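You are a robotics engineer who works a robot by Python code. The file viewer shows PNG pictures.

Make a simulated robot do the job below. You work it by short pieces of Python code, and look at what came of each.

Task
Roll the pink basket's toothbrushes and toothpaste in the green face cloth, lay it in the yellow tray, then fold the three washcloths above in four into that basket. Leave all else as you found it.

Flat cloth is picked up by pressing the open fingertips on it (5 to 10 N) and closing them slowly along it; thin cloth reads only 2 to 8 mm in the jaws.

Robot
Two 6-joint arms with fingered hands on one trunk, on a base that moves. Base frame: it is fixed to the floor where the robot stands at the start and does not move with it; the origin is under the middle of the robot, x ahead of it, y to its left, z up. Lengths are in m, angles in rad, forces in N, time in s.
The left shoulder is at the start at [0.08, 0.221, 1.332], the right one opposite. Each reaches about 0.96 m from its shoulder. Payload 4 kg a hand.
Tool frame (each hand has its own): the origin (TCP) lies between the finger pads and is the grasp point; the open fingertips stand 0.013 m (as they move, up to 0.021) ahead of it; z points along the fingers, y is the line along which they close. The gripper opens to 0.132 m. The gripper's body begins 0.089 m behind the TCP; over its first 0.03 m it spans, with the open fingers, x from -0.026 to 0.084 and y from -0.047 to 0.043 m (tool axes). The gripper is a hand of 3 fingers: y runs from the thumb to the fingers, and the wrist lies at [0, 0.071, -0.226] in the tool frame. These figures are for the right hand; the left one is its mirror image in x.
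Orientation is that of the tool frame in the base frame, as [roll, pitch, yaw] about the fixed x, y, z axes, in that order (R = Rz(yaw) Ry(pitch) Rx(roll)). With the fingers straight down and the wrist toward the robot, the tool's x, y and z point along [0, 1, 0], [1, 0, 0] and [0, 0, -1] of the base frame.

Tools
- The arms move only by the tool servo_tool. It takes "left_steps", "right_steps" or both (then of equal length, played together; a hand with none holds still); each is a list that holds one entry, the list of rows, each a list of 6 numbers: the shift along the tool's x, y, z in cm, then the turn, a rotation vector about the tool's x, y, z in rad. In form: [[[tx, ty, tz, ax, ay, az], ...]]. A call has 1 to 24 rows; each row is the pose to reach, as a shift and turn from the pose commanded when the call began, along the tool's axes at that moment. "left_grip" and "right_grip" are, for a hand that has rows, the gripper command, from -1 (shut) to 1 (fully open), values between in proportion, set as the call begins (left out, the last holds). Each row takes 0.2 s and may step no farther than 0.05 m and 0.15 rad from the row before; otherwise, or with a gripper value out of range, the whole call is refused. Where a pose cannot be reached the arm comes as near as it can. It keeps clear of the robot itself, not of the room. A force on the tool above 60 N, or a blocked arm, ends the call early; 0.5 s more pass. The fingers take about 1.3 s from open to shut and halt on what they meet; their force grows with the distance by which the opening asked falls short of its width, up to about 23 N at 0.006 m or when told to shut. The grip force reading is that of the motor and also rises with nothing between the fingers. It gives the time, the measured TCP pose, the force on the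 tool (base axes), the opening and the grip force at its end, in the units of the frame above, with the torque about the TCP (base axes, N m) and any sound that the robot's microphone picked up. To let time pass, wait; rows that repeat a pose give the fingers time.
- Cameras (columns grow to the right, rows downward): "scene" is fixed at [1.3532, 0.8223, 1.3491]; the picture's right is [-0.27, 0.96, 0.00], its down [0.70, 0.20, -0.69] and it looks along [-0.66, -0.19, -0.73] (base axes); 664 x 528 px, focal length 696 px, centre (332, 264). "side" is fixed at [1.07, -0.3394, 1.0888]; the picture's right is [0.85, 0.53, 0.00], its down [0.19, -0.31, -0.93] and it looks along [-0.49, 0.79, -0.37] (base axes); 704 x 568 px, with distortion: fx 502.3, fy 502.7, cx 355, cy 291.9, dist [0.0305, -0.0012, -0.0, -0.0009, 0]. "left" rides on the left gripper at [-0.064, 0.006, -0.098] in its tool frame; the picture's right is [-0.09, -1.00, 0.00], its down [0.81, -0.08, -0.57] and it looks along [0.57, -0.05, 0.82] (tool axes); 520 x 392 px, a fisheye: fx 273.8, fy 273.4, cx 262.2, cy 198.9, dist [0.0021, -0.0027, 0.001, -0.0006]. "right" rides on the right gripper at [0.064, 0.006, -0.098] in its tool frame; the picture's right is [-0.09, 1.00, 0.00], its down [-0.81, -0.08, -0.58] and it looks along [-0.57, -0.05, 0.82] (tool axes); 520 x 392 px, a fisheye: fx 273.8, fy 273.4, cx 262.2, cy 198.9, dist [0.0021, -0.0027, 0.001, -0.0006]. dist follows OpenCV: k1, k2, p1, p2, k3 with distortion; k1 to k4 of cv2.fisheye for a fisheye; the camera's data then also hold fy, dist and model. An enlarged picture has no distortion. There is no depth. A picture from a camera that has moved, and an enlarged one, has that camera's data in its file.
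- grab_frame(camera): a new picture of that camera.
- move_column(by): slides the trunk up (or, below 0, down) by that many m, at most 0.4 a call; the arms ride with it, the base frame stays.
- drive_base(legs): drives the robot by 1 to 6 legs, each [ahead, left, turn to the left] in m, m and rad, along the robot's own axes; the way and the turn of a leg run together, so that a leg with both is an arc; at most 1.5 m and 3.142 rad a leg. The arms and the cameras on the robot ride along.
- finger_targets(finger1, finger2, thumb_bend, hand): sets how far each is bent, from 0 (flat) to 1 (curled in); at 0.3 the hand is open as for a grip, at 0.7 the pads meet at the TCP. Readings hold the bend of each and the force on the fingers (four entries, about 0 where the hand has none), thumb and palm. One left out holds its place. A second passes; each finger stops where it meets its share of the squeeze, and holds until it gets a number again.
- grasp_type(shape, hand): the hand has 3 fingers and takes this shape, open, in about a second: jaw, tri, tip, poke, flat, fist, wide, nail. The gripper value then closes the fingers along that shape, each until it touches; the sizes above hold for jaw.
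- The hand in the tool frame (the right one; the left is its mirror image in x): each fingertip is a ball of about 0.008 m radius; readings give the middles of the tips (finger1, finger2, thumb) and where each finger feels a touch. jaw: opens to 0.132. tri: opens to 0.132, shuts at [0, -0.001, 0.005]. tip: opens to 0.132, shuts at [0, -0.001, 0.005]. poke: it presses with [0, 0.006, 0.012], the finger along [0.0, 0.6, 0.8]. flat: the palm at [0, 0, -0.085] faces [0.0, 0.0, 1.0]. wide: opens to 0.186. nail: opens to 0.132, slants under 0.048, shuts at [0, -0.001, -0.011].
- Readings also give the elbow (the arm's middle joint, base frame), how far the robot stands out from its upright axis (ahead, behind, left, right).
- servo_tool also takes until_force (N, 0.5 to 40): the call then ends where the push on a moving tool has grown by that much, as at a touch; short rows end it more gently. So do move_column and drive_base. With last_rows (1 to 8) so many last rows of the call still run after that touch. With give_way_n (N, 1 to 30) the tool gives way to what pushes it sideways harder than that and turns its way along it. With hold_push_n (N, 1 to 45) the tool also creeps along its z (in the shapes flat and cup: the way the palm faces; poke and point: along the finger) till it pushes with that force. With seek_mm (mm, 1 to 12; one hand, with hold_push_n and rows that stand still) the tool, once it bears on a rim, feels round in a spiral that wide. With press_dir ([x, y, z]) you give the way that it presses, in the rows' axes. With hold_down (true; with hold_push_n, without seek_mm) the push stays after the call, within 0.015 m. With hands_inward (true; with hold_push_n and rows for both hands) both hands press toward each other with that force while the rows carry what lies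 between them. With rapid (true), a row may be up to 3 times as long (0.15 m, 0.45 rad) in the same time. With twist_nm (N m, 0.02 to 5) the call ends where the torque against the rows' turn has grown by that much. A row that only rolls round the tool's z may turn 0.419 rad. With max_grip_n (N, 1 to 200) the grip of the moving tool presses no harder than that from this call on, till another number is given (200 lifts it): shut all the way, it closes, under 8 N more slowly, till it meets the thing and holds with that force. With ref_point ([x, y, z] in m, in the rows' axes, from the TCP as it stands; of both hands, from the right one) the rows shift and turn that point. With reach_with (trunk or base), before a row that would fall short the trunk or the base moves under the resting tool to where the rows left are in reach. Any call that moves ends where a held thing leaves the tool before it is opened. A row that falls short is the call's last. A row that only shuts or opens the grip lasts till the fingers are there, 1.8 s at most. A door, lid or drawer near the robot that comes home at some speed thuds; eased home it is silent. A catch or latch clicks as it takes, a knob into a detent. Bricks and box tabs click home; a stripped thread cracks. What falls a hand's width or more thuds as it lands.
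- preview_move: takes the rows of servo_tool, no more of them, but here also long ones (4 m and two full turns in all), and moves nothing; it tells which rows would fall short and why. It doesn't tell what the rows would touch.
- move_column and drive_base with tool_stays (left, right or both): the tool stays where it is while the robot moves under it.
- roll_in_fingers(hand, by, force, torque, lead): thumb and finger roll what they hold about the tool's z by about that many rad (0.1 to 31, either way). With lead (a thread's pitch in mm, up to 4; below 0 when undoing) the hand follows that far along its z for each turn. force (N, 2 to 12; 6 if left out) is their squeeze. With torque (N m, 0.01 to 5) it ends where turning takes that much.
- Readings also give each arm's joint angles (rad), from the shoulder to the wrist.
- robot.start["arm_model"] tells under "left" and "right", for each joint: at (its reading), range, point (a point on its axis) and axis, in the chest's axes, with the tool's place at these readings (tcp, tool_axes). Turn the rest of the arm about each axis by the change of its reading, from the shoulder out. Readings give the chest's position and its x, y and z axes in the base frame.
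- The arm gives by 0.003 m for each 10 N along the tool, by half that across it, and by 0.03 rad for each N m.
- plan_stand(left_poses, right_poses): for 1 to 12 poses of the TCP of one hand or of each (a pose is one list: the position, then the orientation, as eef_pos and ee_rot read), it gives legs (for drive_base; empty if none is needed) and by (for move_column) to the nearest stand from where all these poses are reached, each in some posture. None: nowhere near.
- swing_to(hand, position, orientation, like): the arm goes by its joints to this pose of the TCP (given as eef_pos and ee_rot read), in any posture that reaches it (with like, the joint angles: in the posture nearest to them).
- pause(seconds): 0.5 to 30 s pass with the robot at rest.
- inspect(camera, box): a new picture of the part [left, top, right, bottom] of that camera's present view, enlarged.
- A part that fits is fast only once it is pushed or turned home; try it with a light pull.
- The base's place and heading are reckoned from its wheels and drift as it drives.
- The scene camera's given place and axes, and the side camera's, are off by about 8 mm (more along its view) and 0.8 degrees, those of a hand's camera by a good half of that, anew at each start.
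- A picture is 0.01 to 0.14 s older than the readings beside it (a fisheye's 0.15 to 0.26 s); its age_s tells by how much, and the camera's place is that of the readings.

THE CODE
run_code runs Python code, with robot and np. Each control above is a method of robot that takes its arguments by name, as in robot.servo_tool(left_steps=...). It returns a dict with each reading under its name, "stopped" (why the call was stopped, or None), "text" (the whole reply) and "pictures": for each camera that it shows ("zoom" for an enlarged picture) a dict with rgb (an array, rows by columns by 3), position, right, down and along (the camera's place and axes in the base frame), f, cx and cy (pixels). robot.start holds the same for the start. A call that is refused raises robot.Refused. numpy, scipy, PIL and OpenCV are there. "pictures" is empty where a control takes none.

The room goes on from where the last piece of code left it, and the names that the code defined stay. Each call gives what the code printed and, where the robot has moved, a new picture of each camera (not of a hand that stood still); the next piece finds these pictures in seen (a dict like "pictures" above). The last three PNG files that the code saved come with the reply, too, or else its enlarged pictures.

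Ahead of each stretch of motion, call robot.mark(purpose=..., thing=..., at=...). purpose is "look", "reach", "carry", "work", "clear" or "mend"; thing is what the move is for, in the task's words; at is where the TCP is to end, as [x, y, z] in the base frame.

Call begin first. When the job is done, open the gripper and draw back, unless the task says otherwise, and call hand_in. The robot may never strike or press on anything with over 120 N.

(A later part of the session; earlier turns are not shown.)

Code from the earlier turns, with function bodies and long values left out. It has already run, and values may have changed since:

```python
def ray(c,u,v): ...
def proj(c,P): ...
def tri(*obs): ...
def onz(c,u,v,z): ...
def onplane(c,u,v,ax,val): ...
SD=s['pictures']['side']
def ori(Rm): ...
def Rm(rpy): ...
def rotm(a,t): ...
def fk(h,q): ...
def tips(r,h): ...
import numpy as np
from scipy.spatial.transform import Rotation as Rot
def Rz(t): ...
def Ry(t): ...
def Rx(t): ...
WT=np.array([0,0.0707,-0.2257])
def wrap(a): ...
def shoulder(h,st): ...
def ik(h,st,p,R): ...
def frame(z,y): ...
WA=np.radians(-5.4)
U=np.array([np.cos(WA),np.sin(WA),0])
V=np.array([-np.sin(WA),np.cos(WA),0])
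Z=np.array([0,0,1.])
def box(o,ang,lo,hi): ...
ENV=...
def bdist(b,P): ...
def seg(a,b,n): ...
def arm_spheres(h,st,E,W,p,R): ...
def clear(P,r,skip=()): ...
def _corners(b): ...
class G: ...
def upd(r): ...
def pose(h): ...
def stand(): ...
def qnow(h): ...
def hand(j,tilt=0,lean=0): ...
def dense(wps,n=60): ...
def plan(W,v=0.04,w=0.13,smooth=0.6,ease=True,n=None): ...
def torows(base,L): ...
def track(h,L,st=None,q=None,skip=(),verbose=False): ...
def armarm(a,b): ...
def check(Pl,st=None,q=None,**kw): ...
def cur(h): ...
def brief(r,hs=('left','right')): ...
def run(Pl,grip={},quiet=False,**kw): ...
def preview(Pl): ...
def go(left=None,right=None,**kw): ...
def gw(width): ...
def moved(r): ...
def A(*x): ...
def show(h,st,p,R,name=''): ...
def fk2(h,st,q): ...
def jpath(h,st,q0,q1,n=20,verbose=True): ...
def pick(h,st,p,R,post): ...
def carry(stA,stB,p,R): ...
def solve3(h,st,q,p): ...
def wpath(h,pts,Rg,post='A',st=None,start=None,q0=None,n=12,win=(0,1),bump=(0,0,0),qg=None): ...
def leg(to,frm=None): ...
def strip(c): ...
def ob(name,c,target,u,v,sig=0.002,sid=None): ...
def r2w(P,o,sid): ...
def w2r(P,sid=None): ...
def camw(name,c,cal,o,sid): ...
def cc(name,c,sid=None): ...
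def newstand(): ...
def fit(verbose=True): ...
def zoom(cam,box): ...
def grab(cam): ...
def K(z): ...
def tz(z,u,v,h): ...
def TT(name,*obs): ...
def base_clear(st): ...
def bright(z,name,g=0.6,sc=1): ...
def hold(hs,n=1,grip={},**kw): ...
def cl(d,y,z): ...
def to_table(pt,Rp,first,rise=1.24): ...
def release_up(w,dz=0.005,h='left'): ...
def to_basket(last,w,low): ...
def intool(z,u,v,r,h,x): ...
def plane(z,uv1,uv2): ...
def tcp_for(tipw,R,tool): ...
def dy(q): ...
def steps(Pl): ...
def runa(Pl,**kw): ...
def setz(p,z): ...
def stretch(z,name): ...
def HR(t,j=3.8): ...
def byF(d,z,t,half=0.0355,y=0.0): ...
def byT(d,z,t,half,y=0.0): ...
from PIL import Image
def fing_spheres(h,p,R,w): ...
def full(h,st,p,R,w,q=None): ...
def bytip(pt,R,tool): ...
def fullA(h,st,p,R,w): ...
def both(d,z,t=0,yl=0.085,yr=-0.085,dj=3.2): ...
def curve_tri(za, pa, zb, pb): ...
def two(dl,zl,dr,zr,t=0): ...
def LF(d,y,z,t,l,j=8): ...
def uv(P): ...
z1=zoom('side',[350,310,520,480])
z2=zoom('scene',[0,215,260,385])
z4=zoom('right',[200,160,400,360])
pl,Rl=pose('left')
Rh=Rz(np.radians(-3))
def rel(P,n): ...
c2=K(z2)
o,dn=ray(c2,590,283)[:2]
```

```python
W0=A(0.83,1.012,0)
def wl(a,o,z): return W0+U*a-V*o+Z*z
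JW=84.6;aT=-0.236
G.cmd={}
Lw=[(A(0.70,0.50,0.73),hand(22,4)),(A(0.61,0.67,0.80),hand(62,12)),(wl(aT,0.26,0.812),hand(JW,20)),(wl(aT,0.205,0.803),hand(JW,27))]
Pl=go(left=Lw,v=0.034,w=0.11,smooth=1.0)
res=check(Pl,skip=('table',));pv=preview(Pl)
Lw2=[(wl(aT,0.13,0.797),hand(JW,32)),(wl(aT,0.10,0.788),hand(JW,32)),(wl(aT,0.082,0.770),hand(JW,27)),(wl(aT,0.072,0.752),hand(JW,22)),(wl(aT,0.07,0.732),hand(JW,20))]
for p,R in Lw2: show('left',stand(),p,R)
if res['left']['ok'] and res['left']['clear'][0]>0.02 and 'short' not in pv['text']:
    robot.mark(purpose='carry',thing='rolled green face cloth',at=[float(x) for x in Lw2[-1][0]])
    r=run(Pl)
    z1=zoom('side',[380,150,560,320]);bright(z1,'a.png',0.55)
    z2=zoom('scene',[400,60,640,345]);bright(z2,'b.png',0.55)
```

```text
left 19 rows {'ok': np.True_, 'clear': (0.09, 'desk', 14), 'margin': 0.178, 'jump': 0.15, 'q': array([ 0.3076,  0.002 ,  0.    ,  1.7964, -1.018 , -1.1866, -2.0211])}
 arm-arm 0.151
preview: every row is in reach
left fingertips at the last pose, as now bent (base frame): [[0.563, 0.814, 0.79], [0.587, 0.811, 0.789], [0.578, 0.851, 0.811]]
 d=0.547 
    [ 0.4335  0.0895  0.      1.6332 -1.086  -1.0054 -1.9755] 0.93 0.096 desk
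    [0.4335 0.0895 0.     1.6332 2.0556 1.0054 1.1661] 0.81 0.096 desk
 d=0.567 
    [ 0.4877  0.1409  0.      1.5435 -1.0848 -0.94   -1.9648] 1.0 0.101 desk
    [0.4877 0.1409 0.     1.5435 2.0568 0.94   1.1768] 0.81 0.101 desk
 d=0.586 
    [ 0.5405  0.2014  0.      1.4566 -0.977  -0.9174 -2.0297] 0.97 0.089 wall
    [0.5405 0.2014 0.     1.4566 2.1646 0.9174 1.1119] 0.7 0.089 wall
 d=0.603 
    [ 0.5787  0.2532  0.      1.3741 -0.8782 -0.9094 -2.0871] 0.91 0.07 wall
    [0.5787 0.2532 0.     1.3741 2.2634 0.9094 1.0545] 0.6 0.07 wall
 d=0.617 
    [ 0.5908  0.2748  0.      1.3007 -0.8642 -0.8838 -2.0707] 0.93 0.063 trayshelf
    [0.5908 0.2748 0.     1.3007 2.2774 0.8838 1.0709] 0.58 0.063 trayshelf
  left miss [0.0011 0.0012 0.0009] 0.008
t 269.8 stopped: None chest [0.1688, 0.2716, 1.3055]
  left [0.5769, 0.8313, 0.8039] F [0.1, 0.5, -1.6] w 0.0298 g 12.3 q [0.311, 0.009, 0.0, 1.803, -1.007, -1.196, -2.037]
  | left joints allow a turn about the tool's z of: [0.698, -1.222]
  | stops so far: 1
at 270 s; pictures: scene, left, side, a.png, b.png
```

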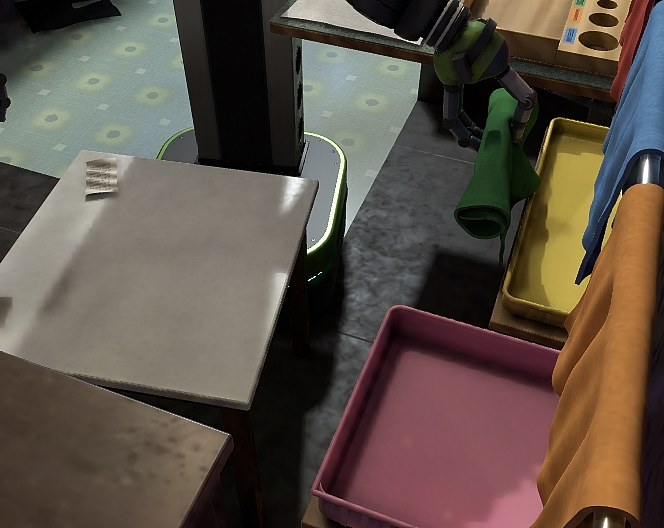

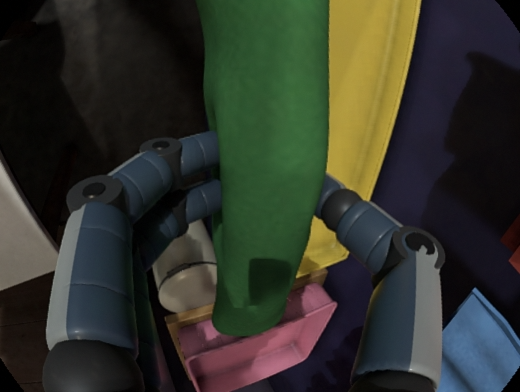

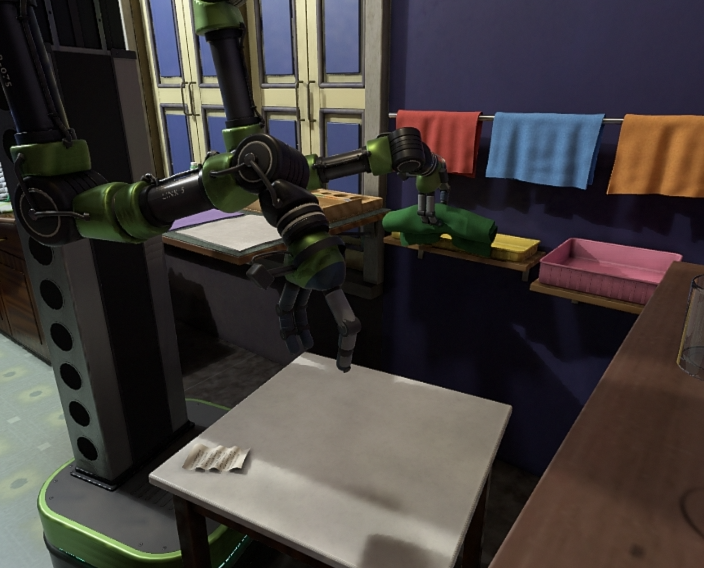

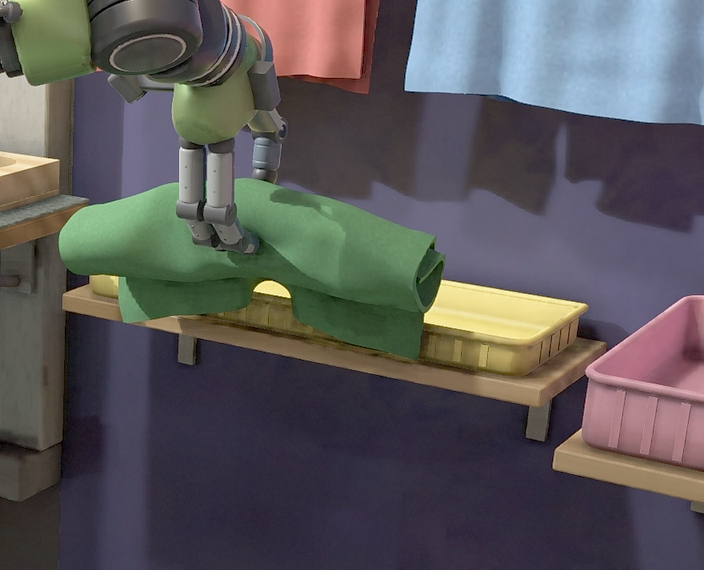

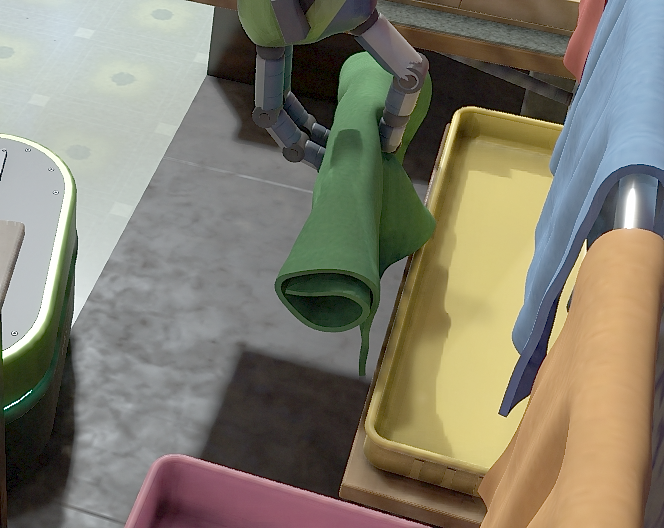

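```python
def ono(z,u,v,o_):
    c=K(z);o,dn=ray(c,u,v)[:2];t=(-(o_)-(o-W0)@V)/(dn@V);return uv(o+t*dn)
print('TCP',uv(pose('left')[0]),[uv(t) for t in tips(G.r,'left')])
print('bottom',[ono(z1,u,v,0.20) for u,v in[(75,272),(150,278),(235,278),(310,286),(370,303),(422,312)]])
print('top',[ono(z1,u,v,0.20) for u,v in[(90,205),(170,183),(250,180),(350,203),(433,235)]])
print(uv(TT('tail R',(z1,418,358),(z2,363,376))),uv(TT('rib',(z1,272,281),(z2,434,228))),uv(TT('R end bot',(z1,424,312),(z2,330,331))))
print('tail L',ono(z1,122,322,0.17))
```

```text
TCP [-0.235   0.2037  0.8039] [array([-0.2468,  0.2221,  0.7888]), array([-0.2237,  0.2218,  0.7892]), array([-0.2343,  0.1833,  0.811 ])]
bottom [array([-0.3933,  0.2   ,  0.7381]), array([-0.3218,  0.2   ,  0.7448]), array([-0.2463,  0.2   ,  0.7572]), array([-0.1835,  0.2   ,  0.7614]), array([-0.135 ,  0.2   ,  0.7568]), array([-0.0951,  0.2   ,  0.7571])]
top [array([-0.3806,  0.2   ,  0.7952]), array([-0.3075,  0.2   ,  0.8222]), array([-0.2388,  0.2   ,  0.8333]), array([-0.1573,  0.2   ,  0.827 ]), array([-0.093 ,  0.2   ,  0.8131])]
tail R [0.7025 0.8708 0.7073] 0.0002
rib [0.5705 0.901  0.7403] 0.0008
R end bot [0.7118 0.8423 0.7514] 0.0
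[-0.1137  0.1525  0.7073] [-0.2479  0.1349  0.7403] [-0.1017  0.1801  0.7514]
tail L [-0.3653  0.17    0.694 ]
at 270 s; pictures: none, as the robot has not moved
```

```python
G.cmd={}
aT=-0.233
Lw=[(wl(aT,0.222,0.792),hand(JW,22)),(wl(aT,0.195,0.788),hand(JW,20)),(wl(aT,0.127,0.787),hand(JW,20)),(wl(aT,0.106,0.771),hand(JW,20))]
Pl=go(left=Lw,v=0.013,smooth=0.4)
res=check(Pl,skip=('trayshelf',))
robot.mark(purpose='carry',thing='rolled green face cloth',at=[float(x) for x in wl(aT,0.072,0.735)])
r=run(Pl)
z1=zoom('side',[380,160,560,300]);bright(z1,'a.png',0.55)
z2=zoom('scene',[470,80,650,345]);bright(z2,'b.png',0.55)
```

```text
left 13 rows {'ok': np.True_, 'clear': (0.091, 'desk', 0), 'margin': 0.767, 'jump': 0.04, 'q': array([ 0.531 ,  0.2024,  0.    ,  1.5152, -0.8215, -1.0229, -2.152 ])}
 arm-arm 0.311
  left miss [-0.0016  0.0005  0.0015] 0.013
t 273.4 stopped: None chest [0.1689, 0.272, 1.3055]
  left [0.5865, 0.9289, 0.7725] F [-0.8, 0.2, -1.7] w 0.0298 g 12.0 q [0.531, 0.197, 0.0, 1.525, -0.831, -1.019, -2.149]
  | left joints allow a turn about the tool's z of: [0.524, -1.745]
  | stops so far: 1
at 274 s; pictures: scene, left, side, a.png, b.png
```

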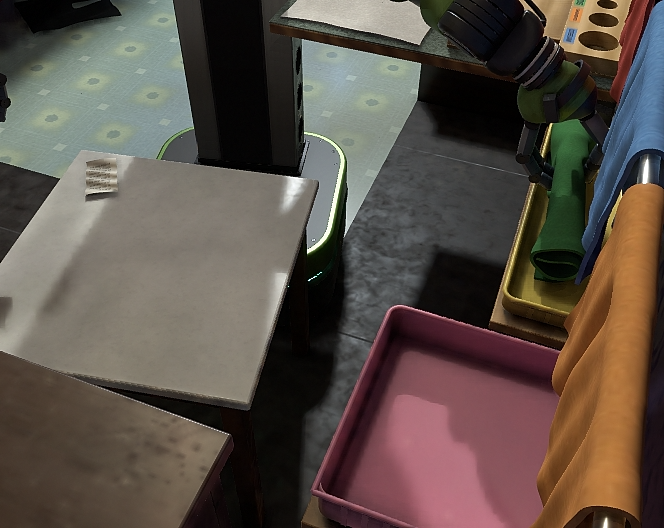

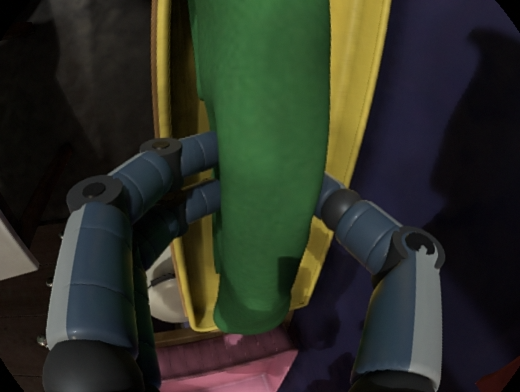

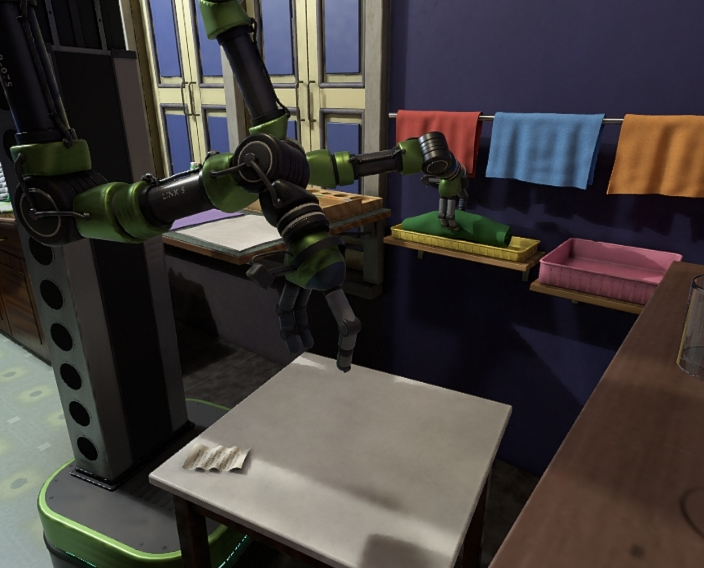

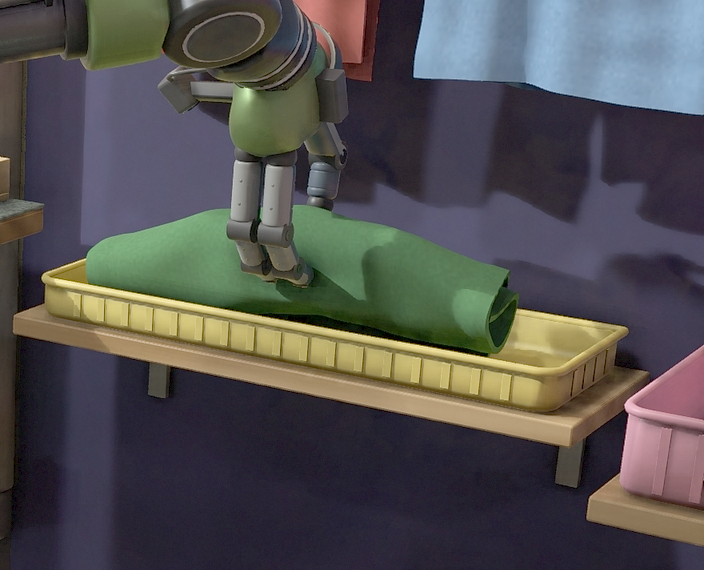

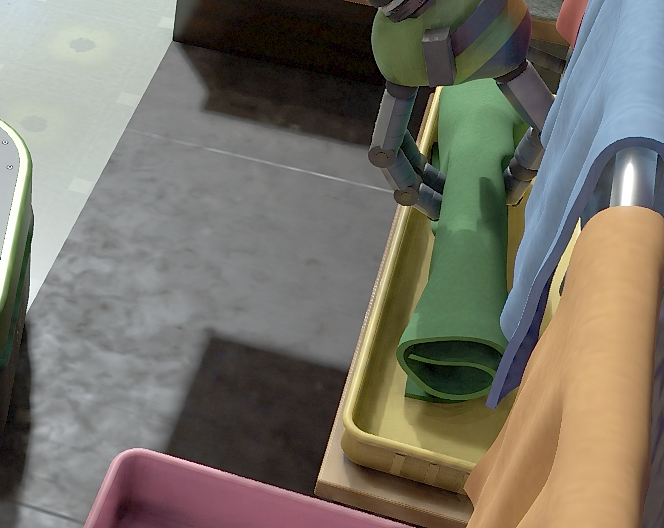

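```python
Lw=[(wl(aT+0.003,0.088,0.754),hand(JW,20)),(wl(aT+0.004,0.077,0.741),hand(JW,18)),(wl(aT+0.004,0.075,0.731),hand(JW,17))]
Pl=go(left=Lw,v=0.005,smooth=0.4,ease=False)
r=run(Pl,until_force=3)
print(uv(pose('left')[0]),[uv(t) for t in tips(G.r,'left')])
z1=zoom('side',[380,160,560,300]);bright(z1,'a.png',0.55)
z2=zoom('scene',[470,80,650,345]);bright(z2,'b.png',0.55)
```

```text
left miss [-0.0016 -0.0047  0.0161] 0.027
t 276.0 stopped: stopped in row 10 (left hand): the force on the tool changed by as much as was asked; the commanded pose now lies on the row's line, as far along as the tool got chest [0.1689, 0.272, 1.3055]
  left [0.5934, 0.9542, 0.7471] F [-0.7, 0.6, 0.1] w 0.0298 g 12.2 q [0.572, 0.272, 0.0, 1.367, -0.815, -0.955, -2.126]
  | left joints allow a turn about the tool's z of: [0.524, -5.411]
  | stops so far: 1
  | stopped in row 10 (left hand): the force on the tool changed by as much as was asked; the commanded pose now lies on the row's line, as far along as the tool got
[-0.2301  0.0798  0.7471] [array([-0.2424,  0.0985,  0.7346]), array([-0.2187,  0.0997,  0.7351]), array([-0.2295,  0.0586,  0.7512])]
at 276 s; pictures: scene, left, side, a.png, b.png
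```

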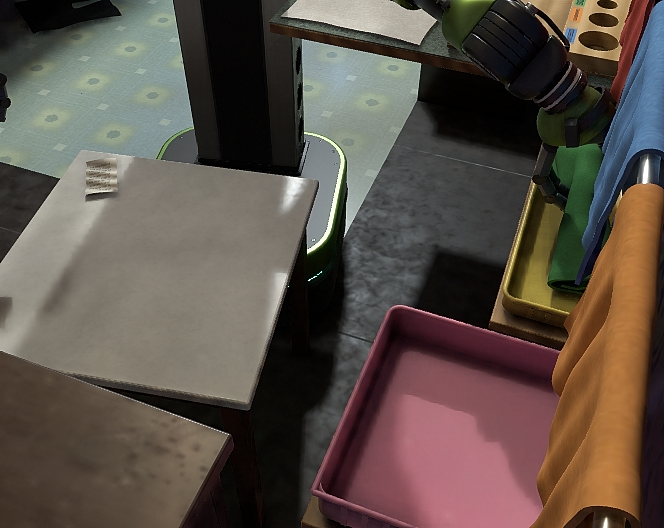

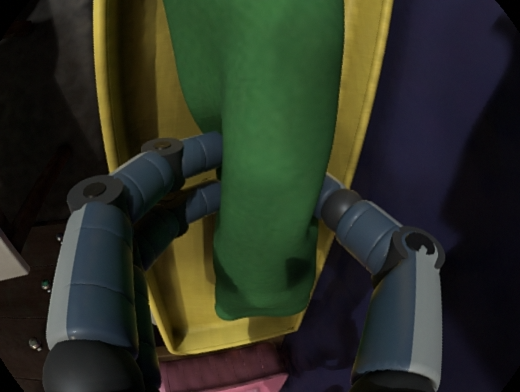

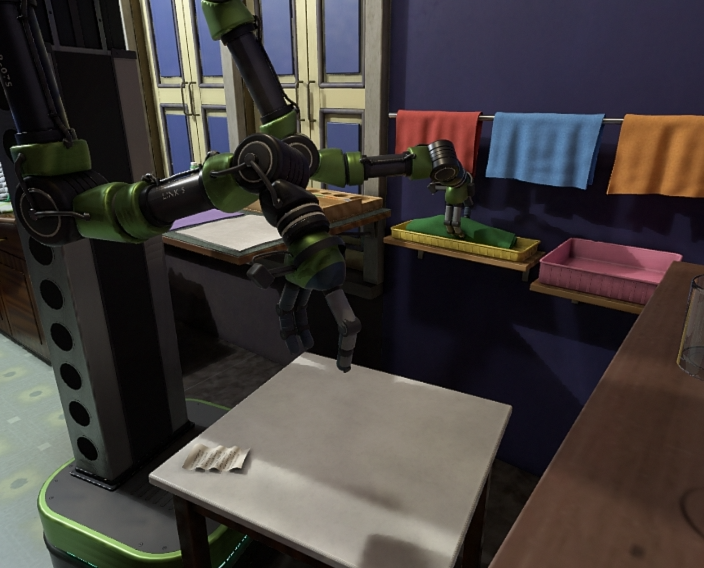

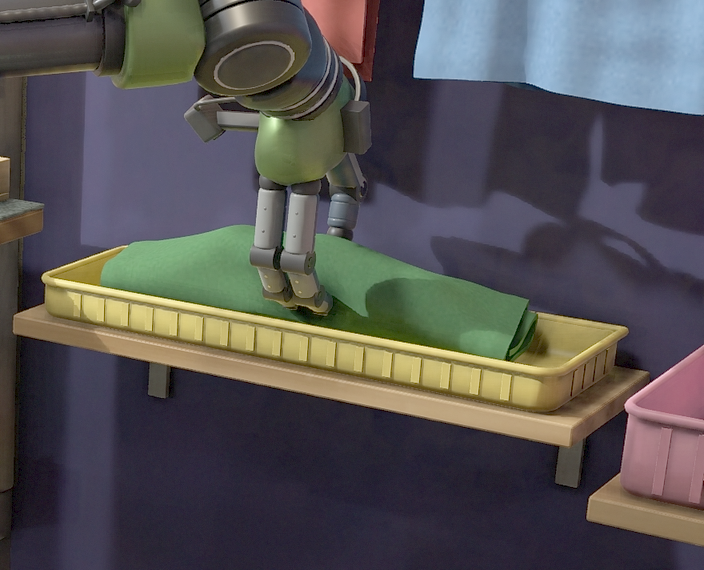

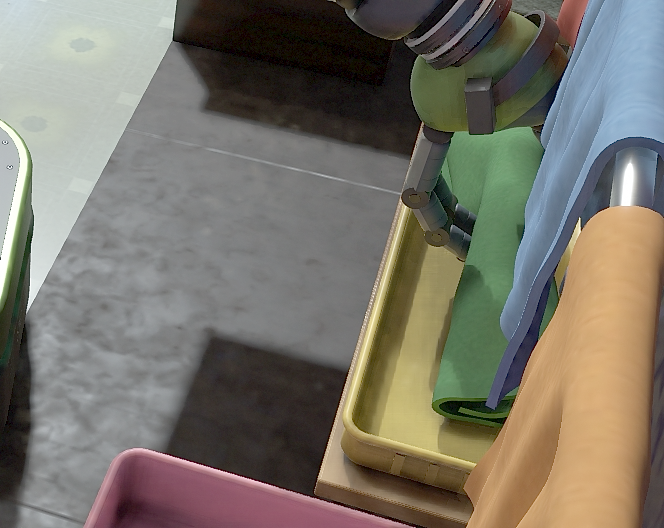

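```python
G.cmd={}
pl,Rl=pose('left');a0=uv(pl)[0]
robot.mark(purpose='clear',thing='rolled green face cloth',at=[float(x) for x in wl(a0,0.17,0.815)])
r=run({'left':[(pl,Rl),(pl+Z*0.001,Rl),(pl+Z*0.003,Rl)]},grip={'left':gw(0.062)},max_grip_n=200,quiet=True)
Lw=[(wl(a0,0.084,0.762),hand(JW,23)),(wl(a0,0.102,0.786),hand(JW,35)),(wl(a0,0.17,0.815),hand(JW,42))]
Pl=go(left=Lw,v=0.022,w=0.1,smooth=0.4)
r=run(Pl)
z1=zoom('side',[380,160,560,300]);bright(z1,'a.png',0.55)
z2=zoom('scene',[470,80,650,345]);bright(z2,'b.png',0.55)
z3=grab('left');bright(z3,'c.png',0.6,2)
```

```text
left miss [-0.      0.0005 -0.0004] 0.007
t 279.7 stopped: None chest [0.1686, 0.2714, 1.3055]
  left [0.5849, 0.8649, 0.8146] F [-0.5, 0.8, 0.3] w 0.0627 g 0.1 q [0.297, 0.005, 0.0, 1.695, -1.333, -1.072, -1.796]
  | left joints allow a turn about the tool's z of: [0.873, -1.571]
  | stops so far: 1
at 280 s; pictures: scene, left, side, a.png, b.png, c.png
```

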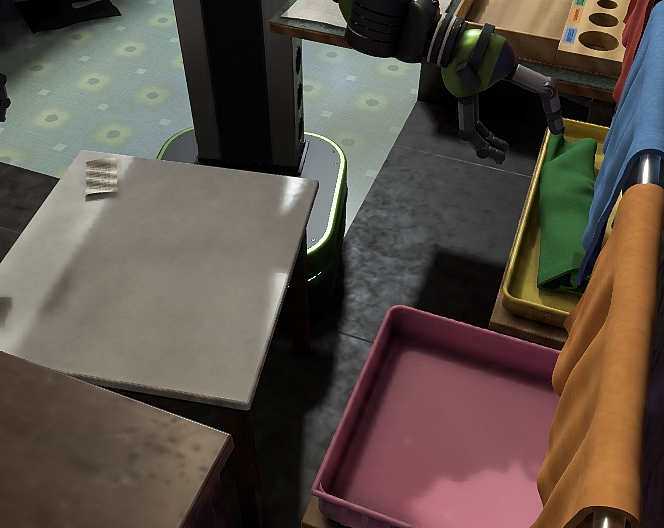

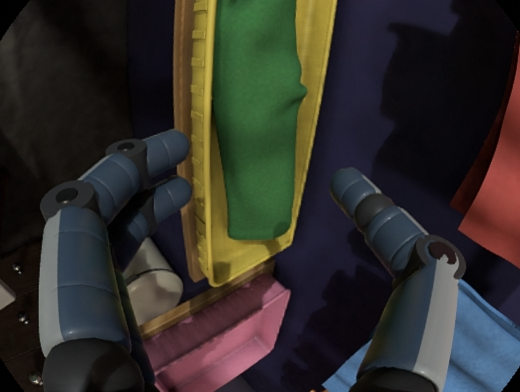

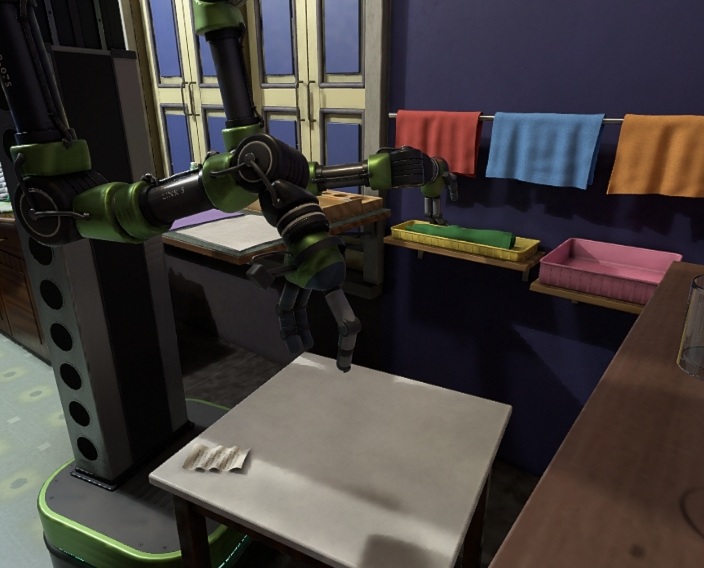

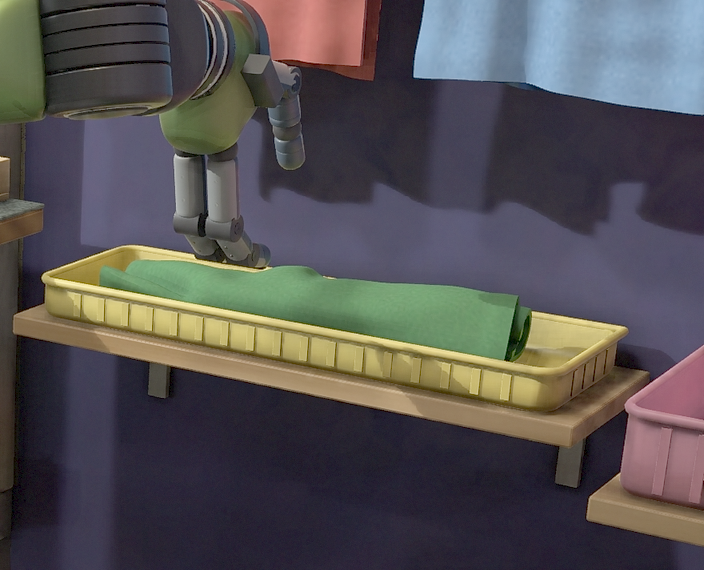

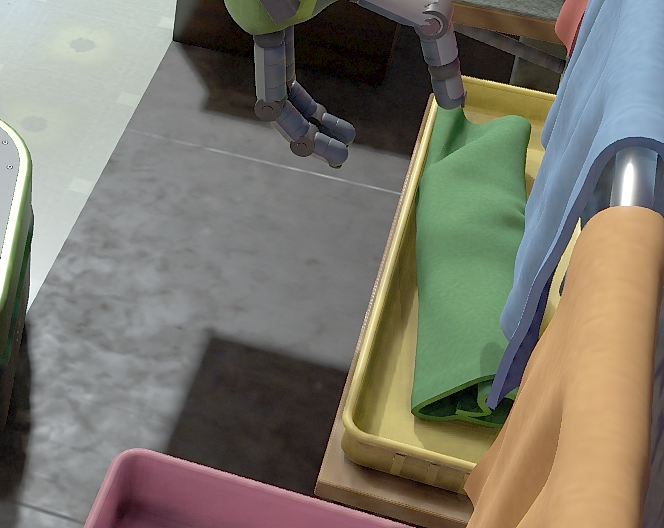

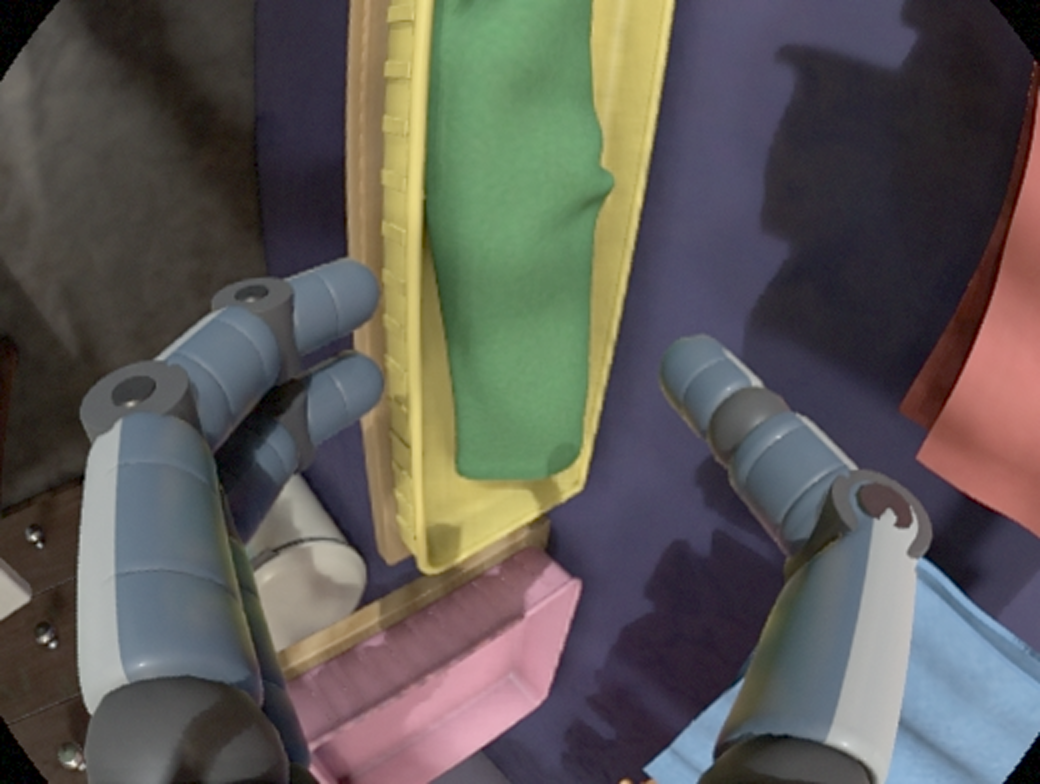

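```python
z5=zoom('scene',[530,255,600,310]);bright(z5,'a.png',0.45)
z6=zoom('side',[495,225,535,257]);bright(z6,'b.png',0.45)
z7=zoom('scene',[520,120,620,220]);bright(z7,'c.png',0.5)
for n,(u,v) in dict(frontR=(413,410),frontMid=(415,250),frontL=(422,175),cornerL=(440,110),backL=(528,120)).items(): print(n,uv(tz(z2,u,v,0.722)))
for n,(u,v) in dict(frontR=(458,470),backR=(585,465),frontMid=(432,200),backMid=(597,110),rib=(612,180),backL=(590,10)).items(): print('lc',n,uv(tz(z3,u/2,v/2,0.725)))
```

```text
frontR [-0.0776  0.1032  0.722 ]
frontMid [-0.2227  0.1277  0.722 ]
frontL [-0.3048  0.1372  0.722 ]
cornerL [-0.3875  0.1381  0.722 ]
backL [-0.3995  0.0749  0.722 ]
lc frontR [-0.1009  0.1162  0.725 ]
lc backR [-0.0475  0.0077  0.725 ]
lc frontMid [-0.2413  0.135   0.725 ]
lc backMid [-0.2759  0.0536  0.725 ]
lc rib [-0.2424  0.0354  0.725 ]
lc backL [-0.3195  0.0666  0.725 ]
at 281 s; pictures: a.png, b.png, c.png
```

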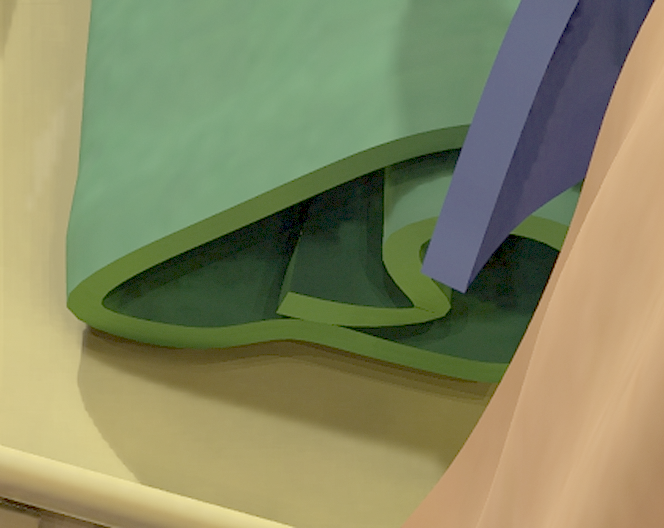

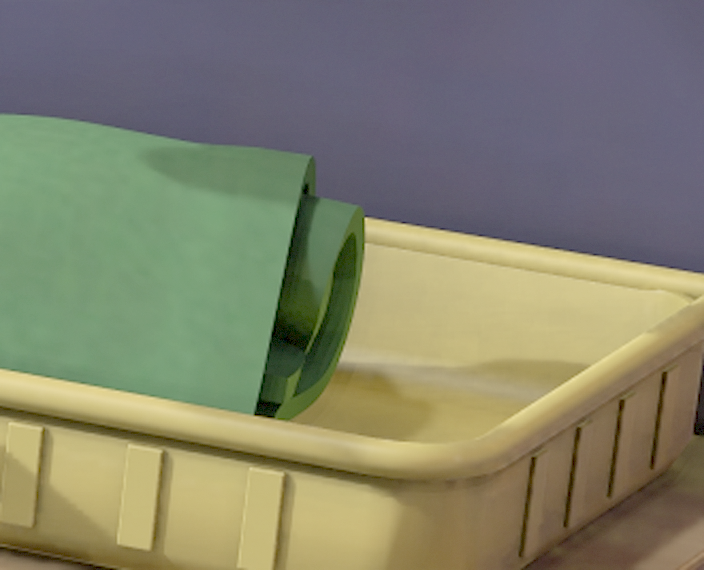

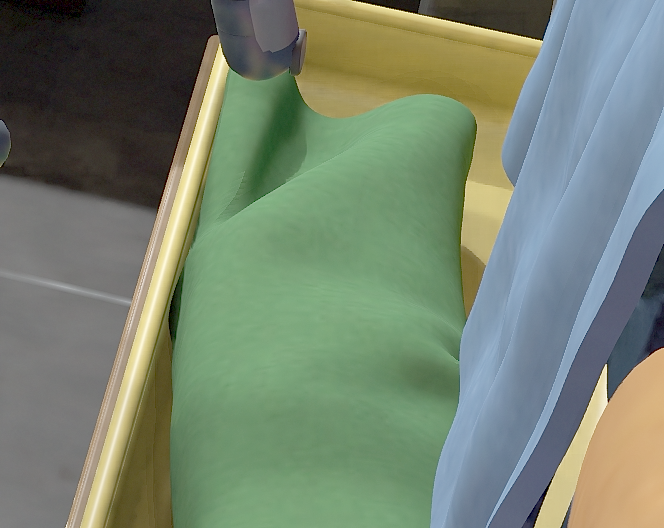

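```python
w1=zoom('side',[365,90,505,195]);bright(w1,'a.png',0.6)
w2=zoom('side',[475,95,625,210]);bright(w2,'b.png',0.6)
w3=zoom('side',[590,95,703,215]);bright(w3,'c.png',0.6)
```

```text
at 281 s; pictures: a.png, b.png, c.png
```

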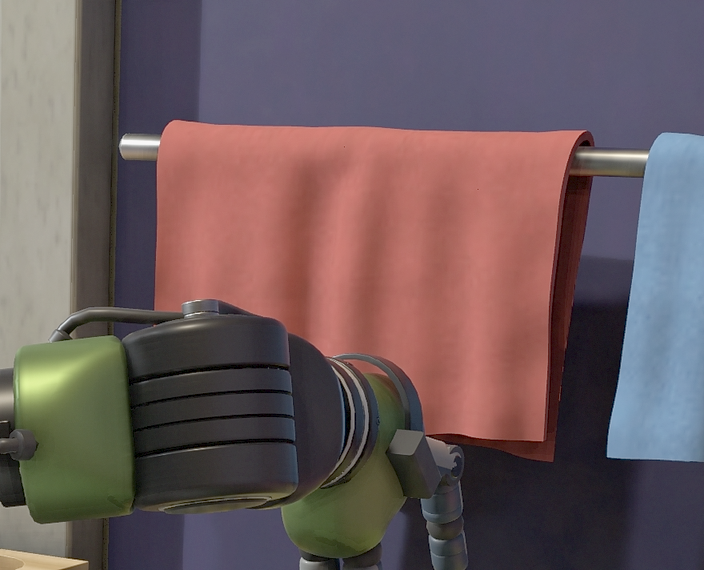

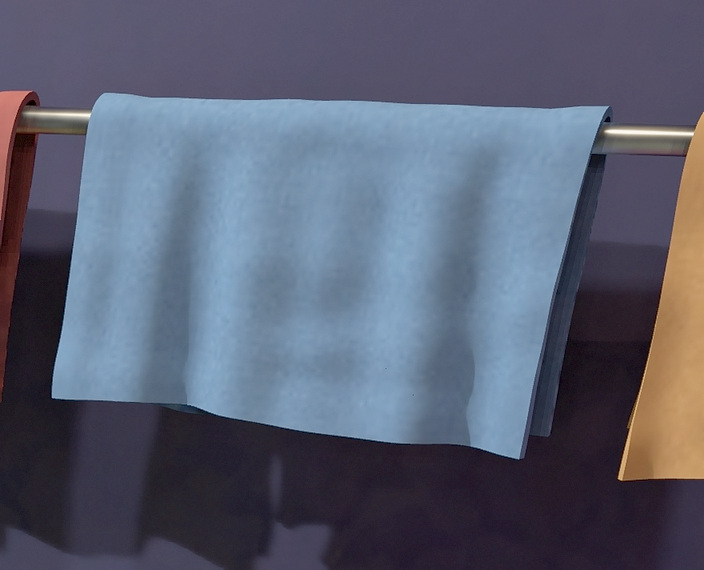

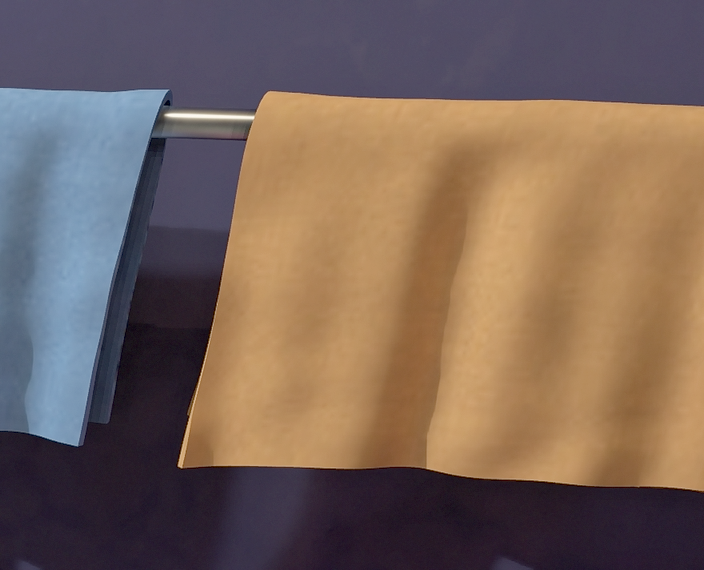

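```python
w4=zoom('scene',[520,0,663,180]);bright(w4,'a.png',0.6)
w5=zoom('scene',[500,130,663,527]);bright(w5,'b.png',0.6)
w6=zoom('side',[350,85,420,145]);bright(w6,'c.png',0.5)
```

```text
at 281 s; pictures: a.png, b.png, c.png
```

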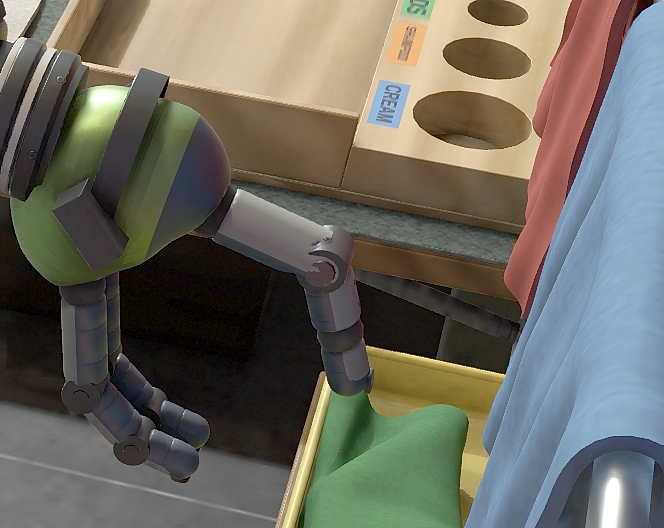

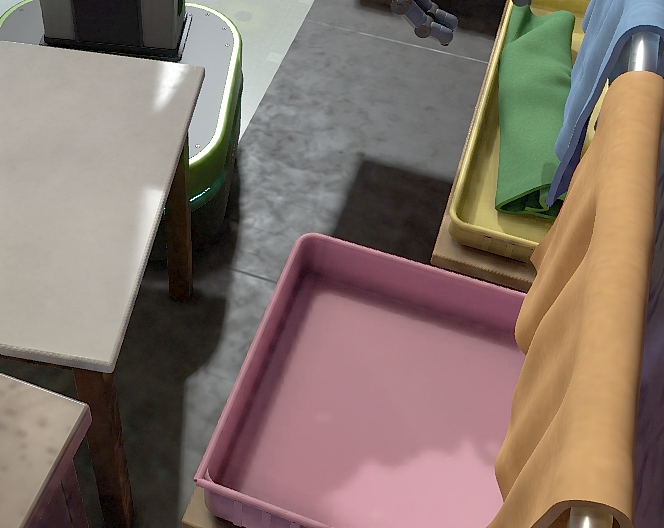

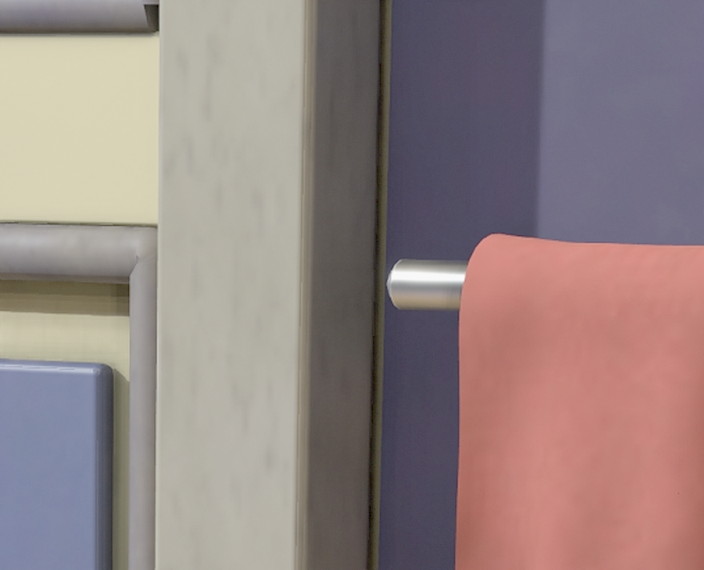

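```python
print('rail pt',uv(A(0.924,0.9356,1.036)))
oR=0.067
print('rail end',ono(w6,388,284,oR),'rail',ono(w1,610,163,oR),ono(w2,650,140,oR),ono(w3,205,124,oR))
print('frame at wall',ono(w6,385,284,0.0),'frame front edge',[ono(w6,308,284,o_) for o_ in(0.03,0.05,0.07)])
print('red topL',ono(w1,175,121,oR),'topR',ono(w1,585,132,oR),'botR front',ono(w1,546,441,0.08),'botR back',ono(w1,553,461,0.055))
print('blue topL',ono(w2,103,94,oR),'topR',ono(w2,608,107,oR),'botL',ono(w2,53,398,0.085),'botR',ono(w2,522,458,0.085),'botR back',ono(w2,549,435,0.055))
print('orange topL',ono(w3,268,92,oR),'botL',ono(w3,180,467,0.085),'back',ono(w3,190,415,0.055))
print('orange topR', uv(tz(w5,620,500,1.047)))
sc=grab('scene');print('blue botR',uv(TT('',(w2,522,458),(sc,577,283))))
z3=zoom('left',[380,0,519,391]);bright(z3,'a.png',0.6)
s0=SD;Image.fromarray(s0['rgb']).crop((360,80,704,240)).resize((1376,640),Image.BICUBIC).save('b.png')
```

```text
rail pt [0.1008 0.0672 1.036 ]
rail end [-0.4883  0.067   1.0317] rail [-0.1948  0.067   1.031 ] [0.0955 0.067  1.0312] [0.0933 0.067  1.031 ]
frame at wall [-0.5349 -0.      1.0287] frame front edge [array([-0.5431,  0.03  ,  1.0293]), array([-0.529 ,  0.05  ,  1.0302]), array([-0.515 ,  0.07  ,  1.0311])]
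red topL [-0.4519  0.067   1.0457] topR [-0.2096  0.067   1.0452] botR front [-0.21    0.08    0.8956] botR back [-0.2166  0.055   0.8819]
blue topL [-0.1695  0.067   1.0452] topR [0.0752 0.067  1.0449] botL [-0.1731  0.085   0.8914] botR [0.0679 0.085  0.8858] botR back [0.0713 0.055  0.8932]
orange topL [0.1168 0.067  1.0453] botL [0.1127 0.085  0.8806] back [0.1069 0.055  0.9002]
orange topR [0.3539 0.0556 1.047 ]
 [0.888  0.9272 0.8856] 0.0011
blue botR [0.0657 0.079  0.8856]
at 281 s; pictures: a.png, b.png
```

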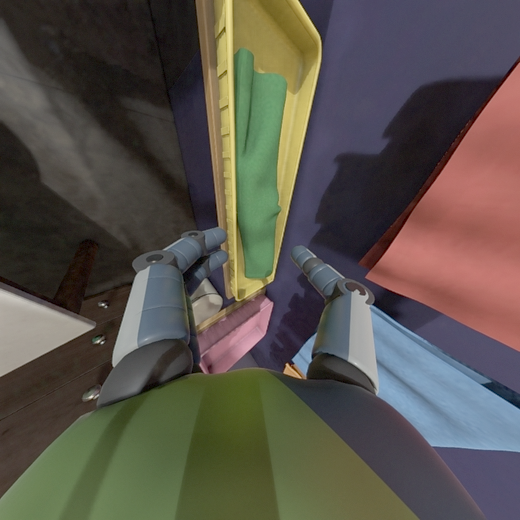

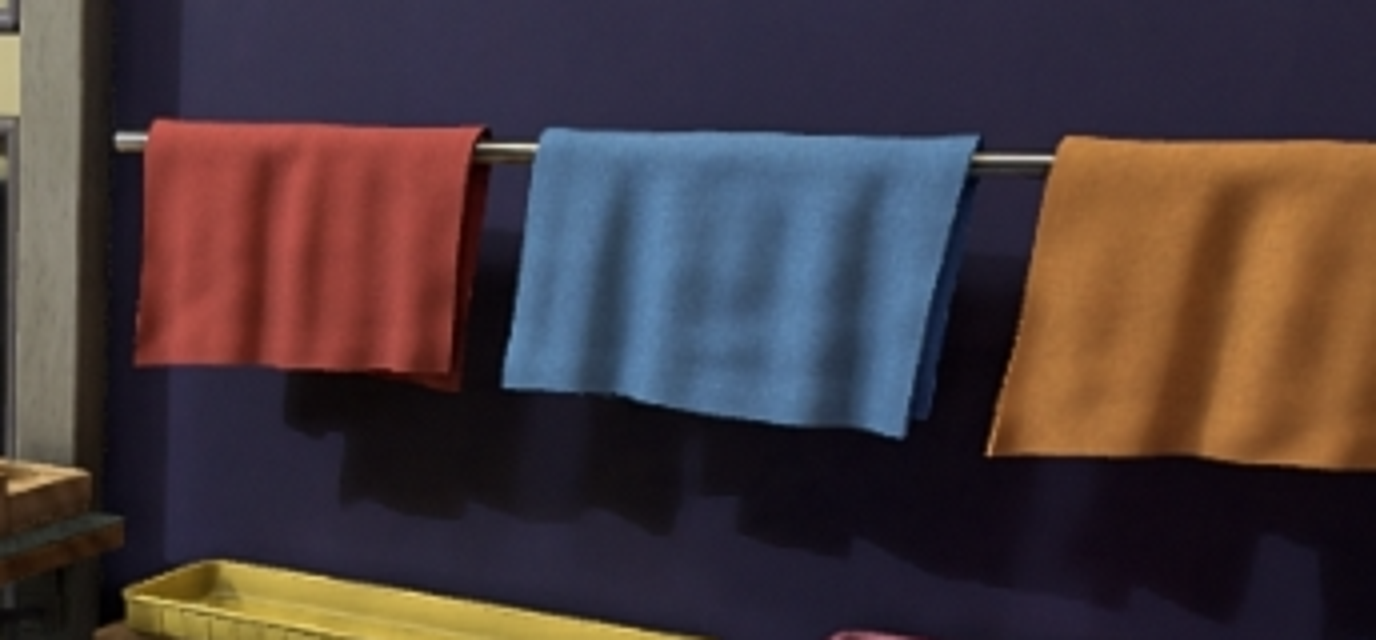

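```python
ENV['window']=(W0.copy(),Rz(WA),A(-1.3,-0.045,0.5),A(-0.533,0.1,2.2))
ENV['rail']=(W0.copy(),Rz(WA),A(-0.490,-0.075,1.025),A(0.45,-0.059,1.042))
ENV['trayshelf']=(W0.copy(),Rz(WA),A(-0.44,-0.15,0.68),A(-0.02,0,0.755))
def SG(beta,phi):
    b,f=np.radians([beta,phi]);h=np.cos(f)*U+np.sin(f)*V
    return frame(np.cos(b)*h-np.sin(b)*Z,-np.cos(f)*V+np.sin(f)*U)
def tr2(h,L,w,st=None,q=None,skip=(),verbose=True):
    st=st or stand();q=qnow(h) if q is None else q;worst=(9,'')
    for i,(p,R) in enumerate(L):
        sol=ik(h,st,p,R)
        if not sol: print(i,'no ik',uv(p),round(np.linalg.norm(p+R@WT-shoulder(h,st)),3));return None
        qq,m,E,Wp=min(sol,key=lambda x:np.abs(x[0]-q).max());jump=np.abs(qq-q).max();q=qq
        P,r=arm_spheres(h,st,E,Wp,p,R);c1=clear(P,r,skip);P2,r2=fing_spheres(h,p,R,w[i] if hasattr(w,'__len__') else w);c2=clear(P2,r2,skip)
        if verbose: print(i,uv(p).round(3),q.round(2),'jump %.2f m %.2f arm %.3f %s fing %.3f %s'%(jump,m,c1[0],c1[1],c2[0],c2[1]))
    return q
zg=0.962
app=[(wl(-0.33,0.21,0.88),Rot.from_matrix(hand(JW,42)).as_matrix()),(wl(-0.45,0.17,0.95),SG(12,52)),(wl(-0.462,0.115,zg),SG(5,42)),(wl(-0.452,0.080,zg),SG(5,34)),(wl(-0.424,0.070,zg),SG(5,20))]
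app[0]=(app[0][0],Rot.from_matrix(np.array([hand(JW,42),SG(12,52)])).mean().as_matrix())
off=[(wl(-0.47,0.08,0.965),SG(8,34)),(wl(-0.515,0.105,0.985),SG(18,42)),(wl(-0.535,0.125,1.06),SG(45,35)),(wl(-0.53,0.135,1.14),SG(70,20)),(wl(-0.52,0.15,1.21),SG(88,5))]
q=tr2('left',app,0.052);tr2('left',off,0.0,q=q)
```

```text
0 [-0.33  0.21  0.88] [ 0.46 -0.4   0.    2.18 -1.25 -0.96 -1.21] jump 0.58 m 0.39 arm 0.091 organizer fing 0.119 trayshelf
1 [-0.45  0.17  0.95] [ 1.16 -0.54  0.    2.32 -0.57 -0.43 -1.15] jump 0.70 m 0.25 arm 0.066 organizer fing 0.094 rail
2 [-0.462  0.115  0.962] [ 1.41 -0.35  0.    2.15  0.63 -0.36 -2.24] jump 1.20 m 0.41 arm 0.065 organizer fing 0.045 window
3 [-0.452  0.08   0.962] [ 1.46 -0.2   0.    2.03  0.91 -0.51 -2.5 ] jump 0.27 m 0.41 arm 0.054 window fing 0.009 window
4 [-0.424  0.07   0.962] [ 1.47 -0.06  0.    1.89  1.15 -0.73 -2.71] jump 0.25 m 0.29 arm 0.019 window fing 0.017 window
0 [-0.47   0.08   0.965] [ 1.51 -0.18  0.    2.06  0.86 -0.6  -2.48] jump 0.29 m 0.36 arm 0.054 window fing 0.015 window
1 [-0.515  0.105  0.985] [ 1.58 -0.23  0.    2.28  0.49 -0.79 -2.22] jump 0.37 m 0.29 arm 0.088 window fing 0.036 rail
2 [-0.535  0.125  1.06 ] [ 1.55  0.16  0.    2.47  0.25 -1.64 -2.29] jump 0.85 m 0.10 arm 0.082 window fing 0.053 window
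3 no ik [-0.53   0.135  1.14 ] 0.342
at 281 s; pictures: none, as the robot has not moved
```

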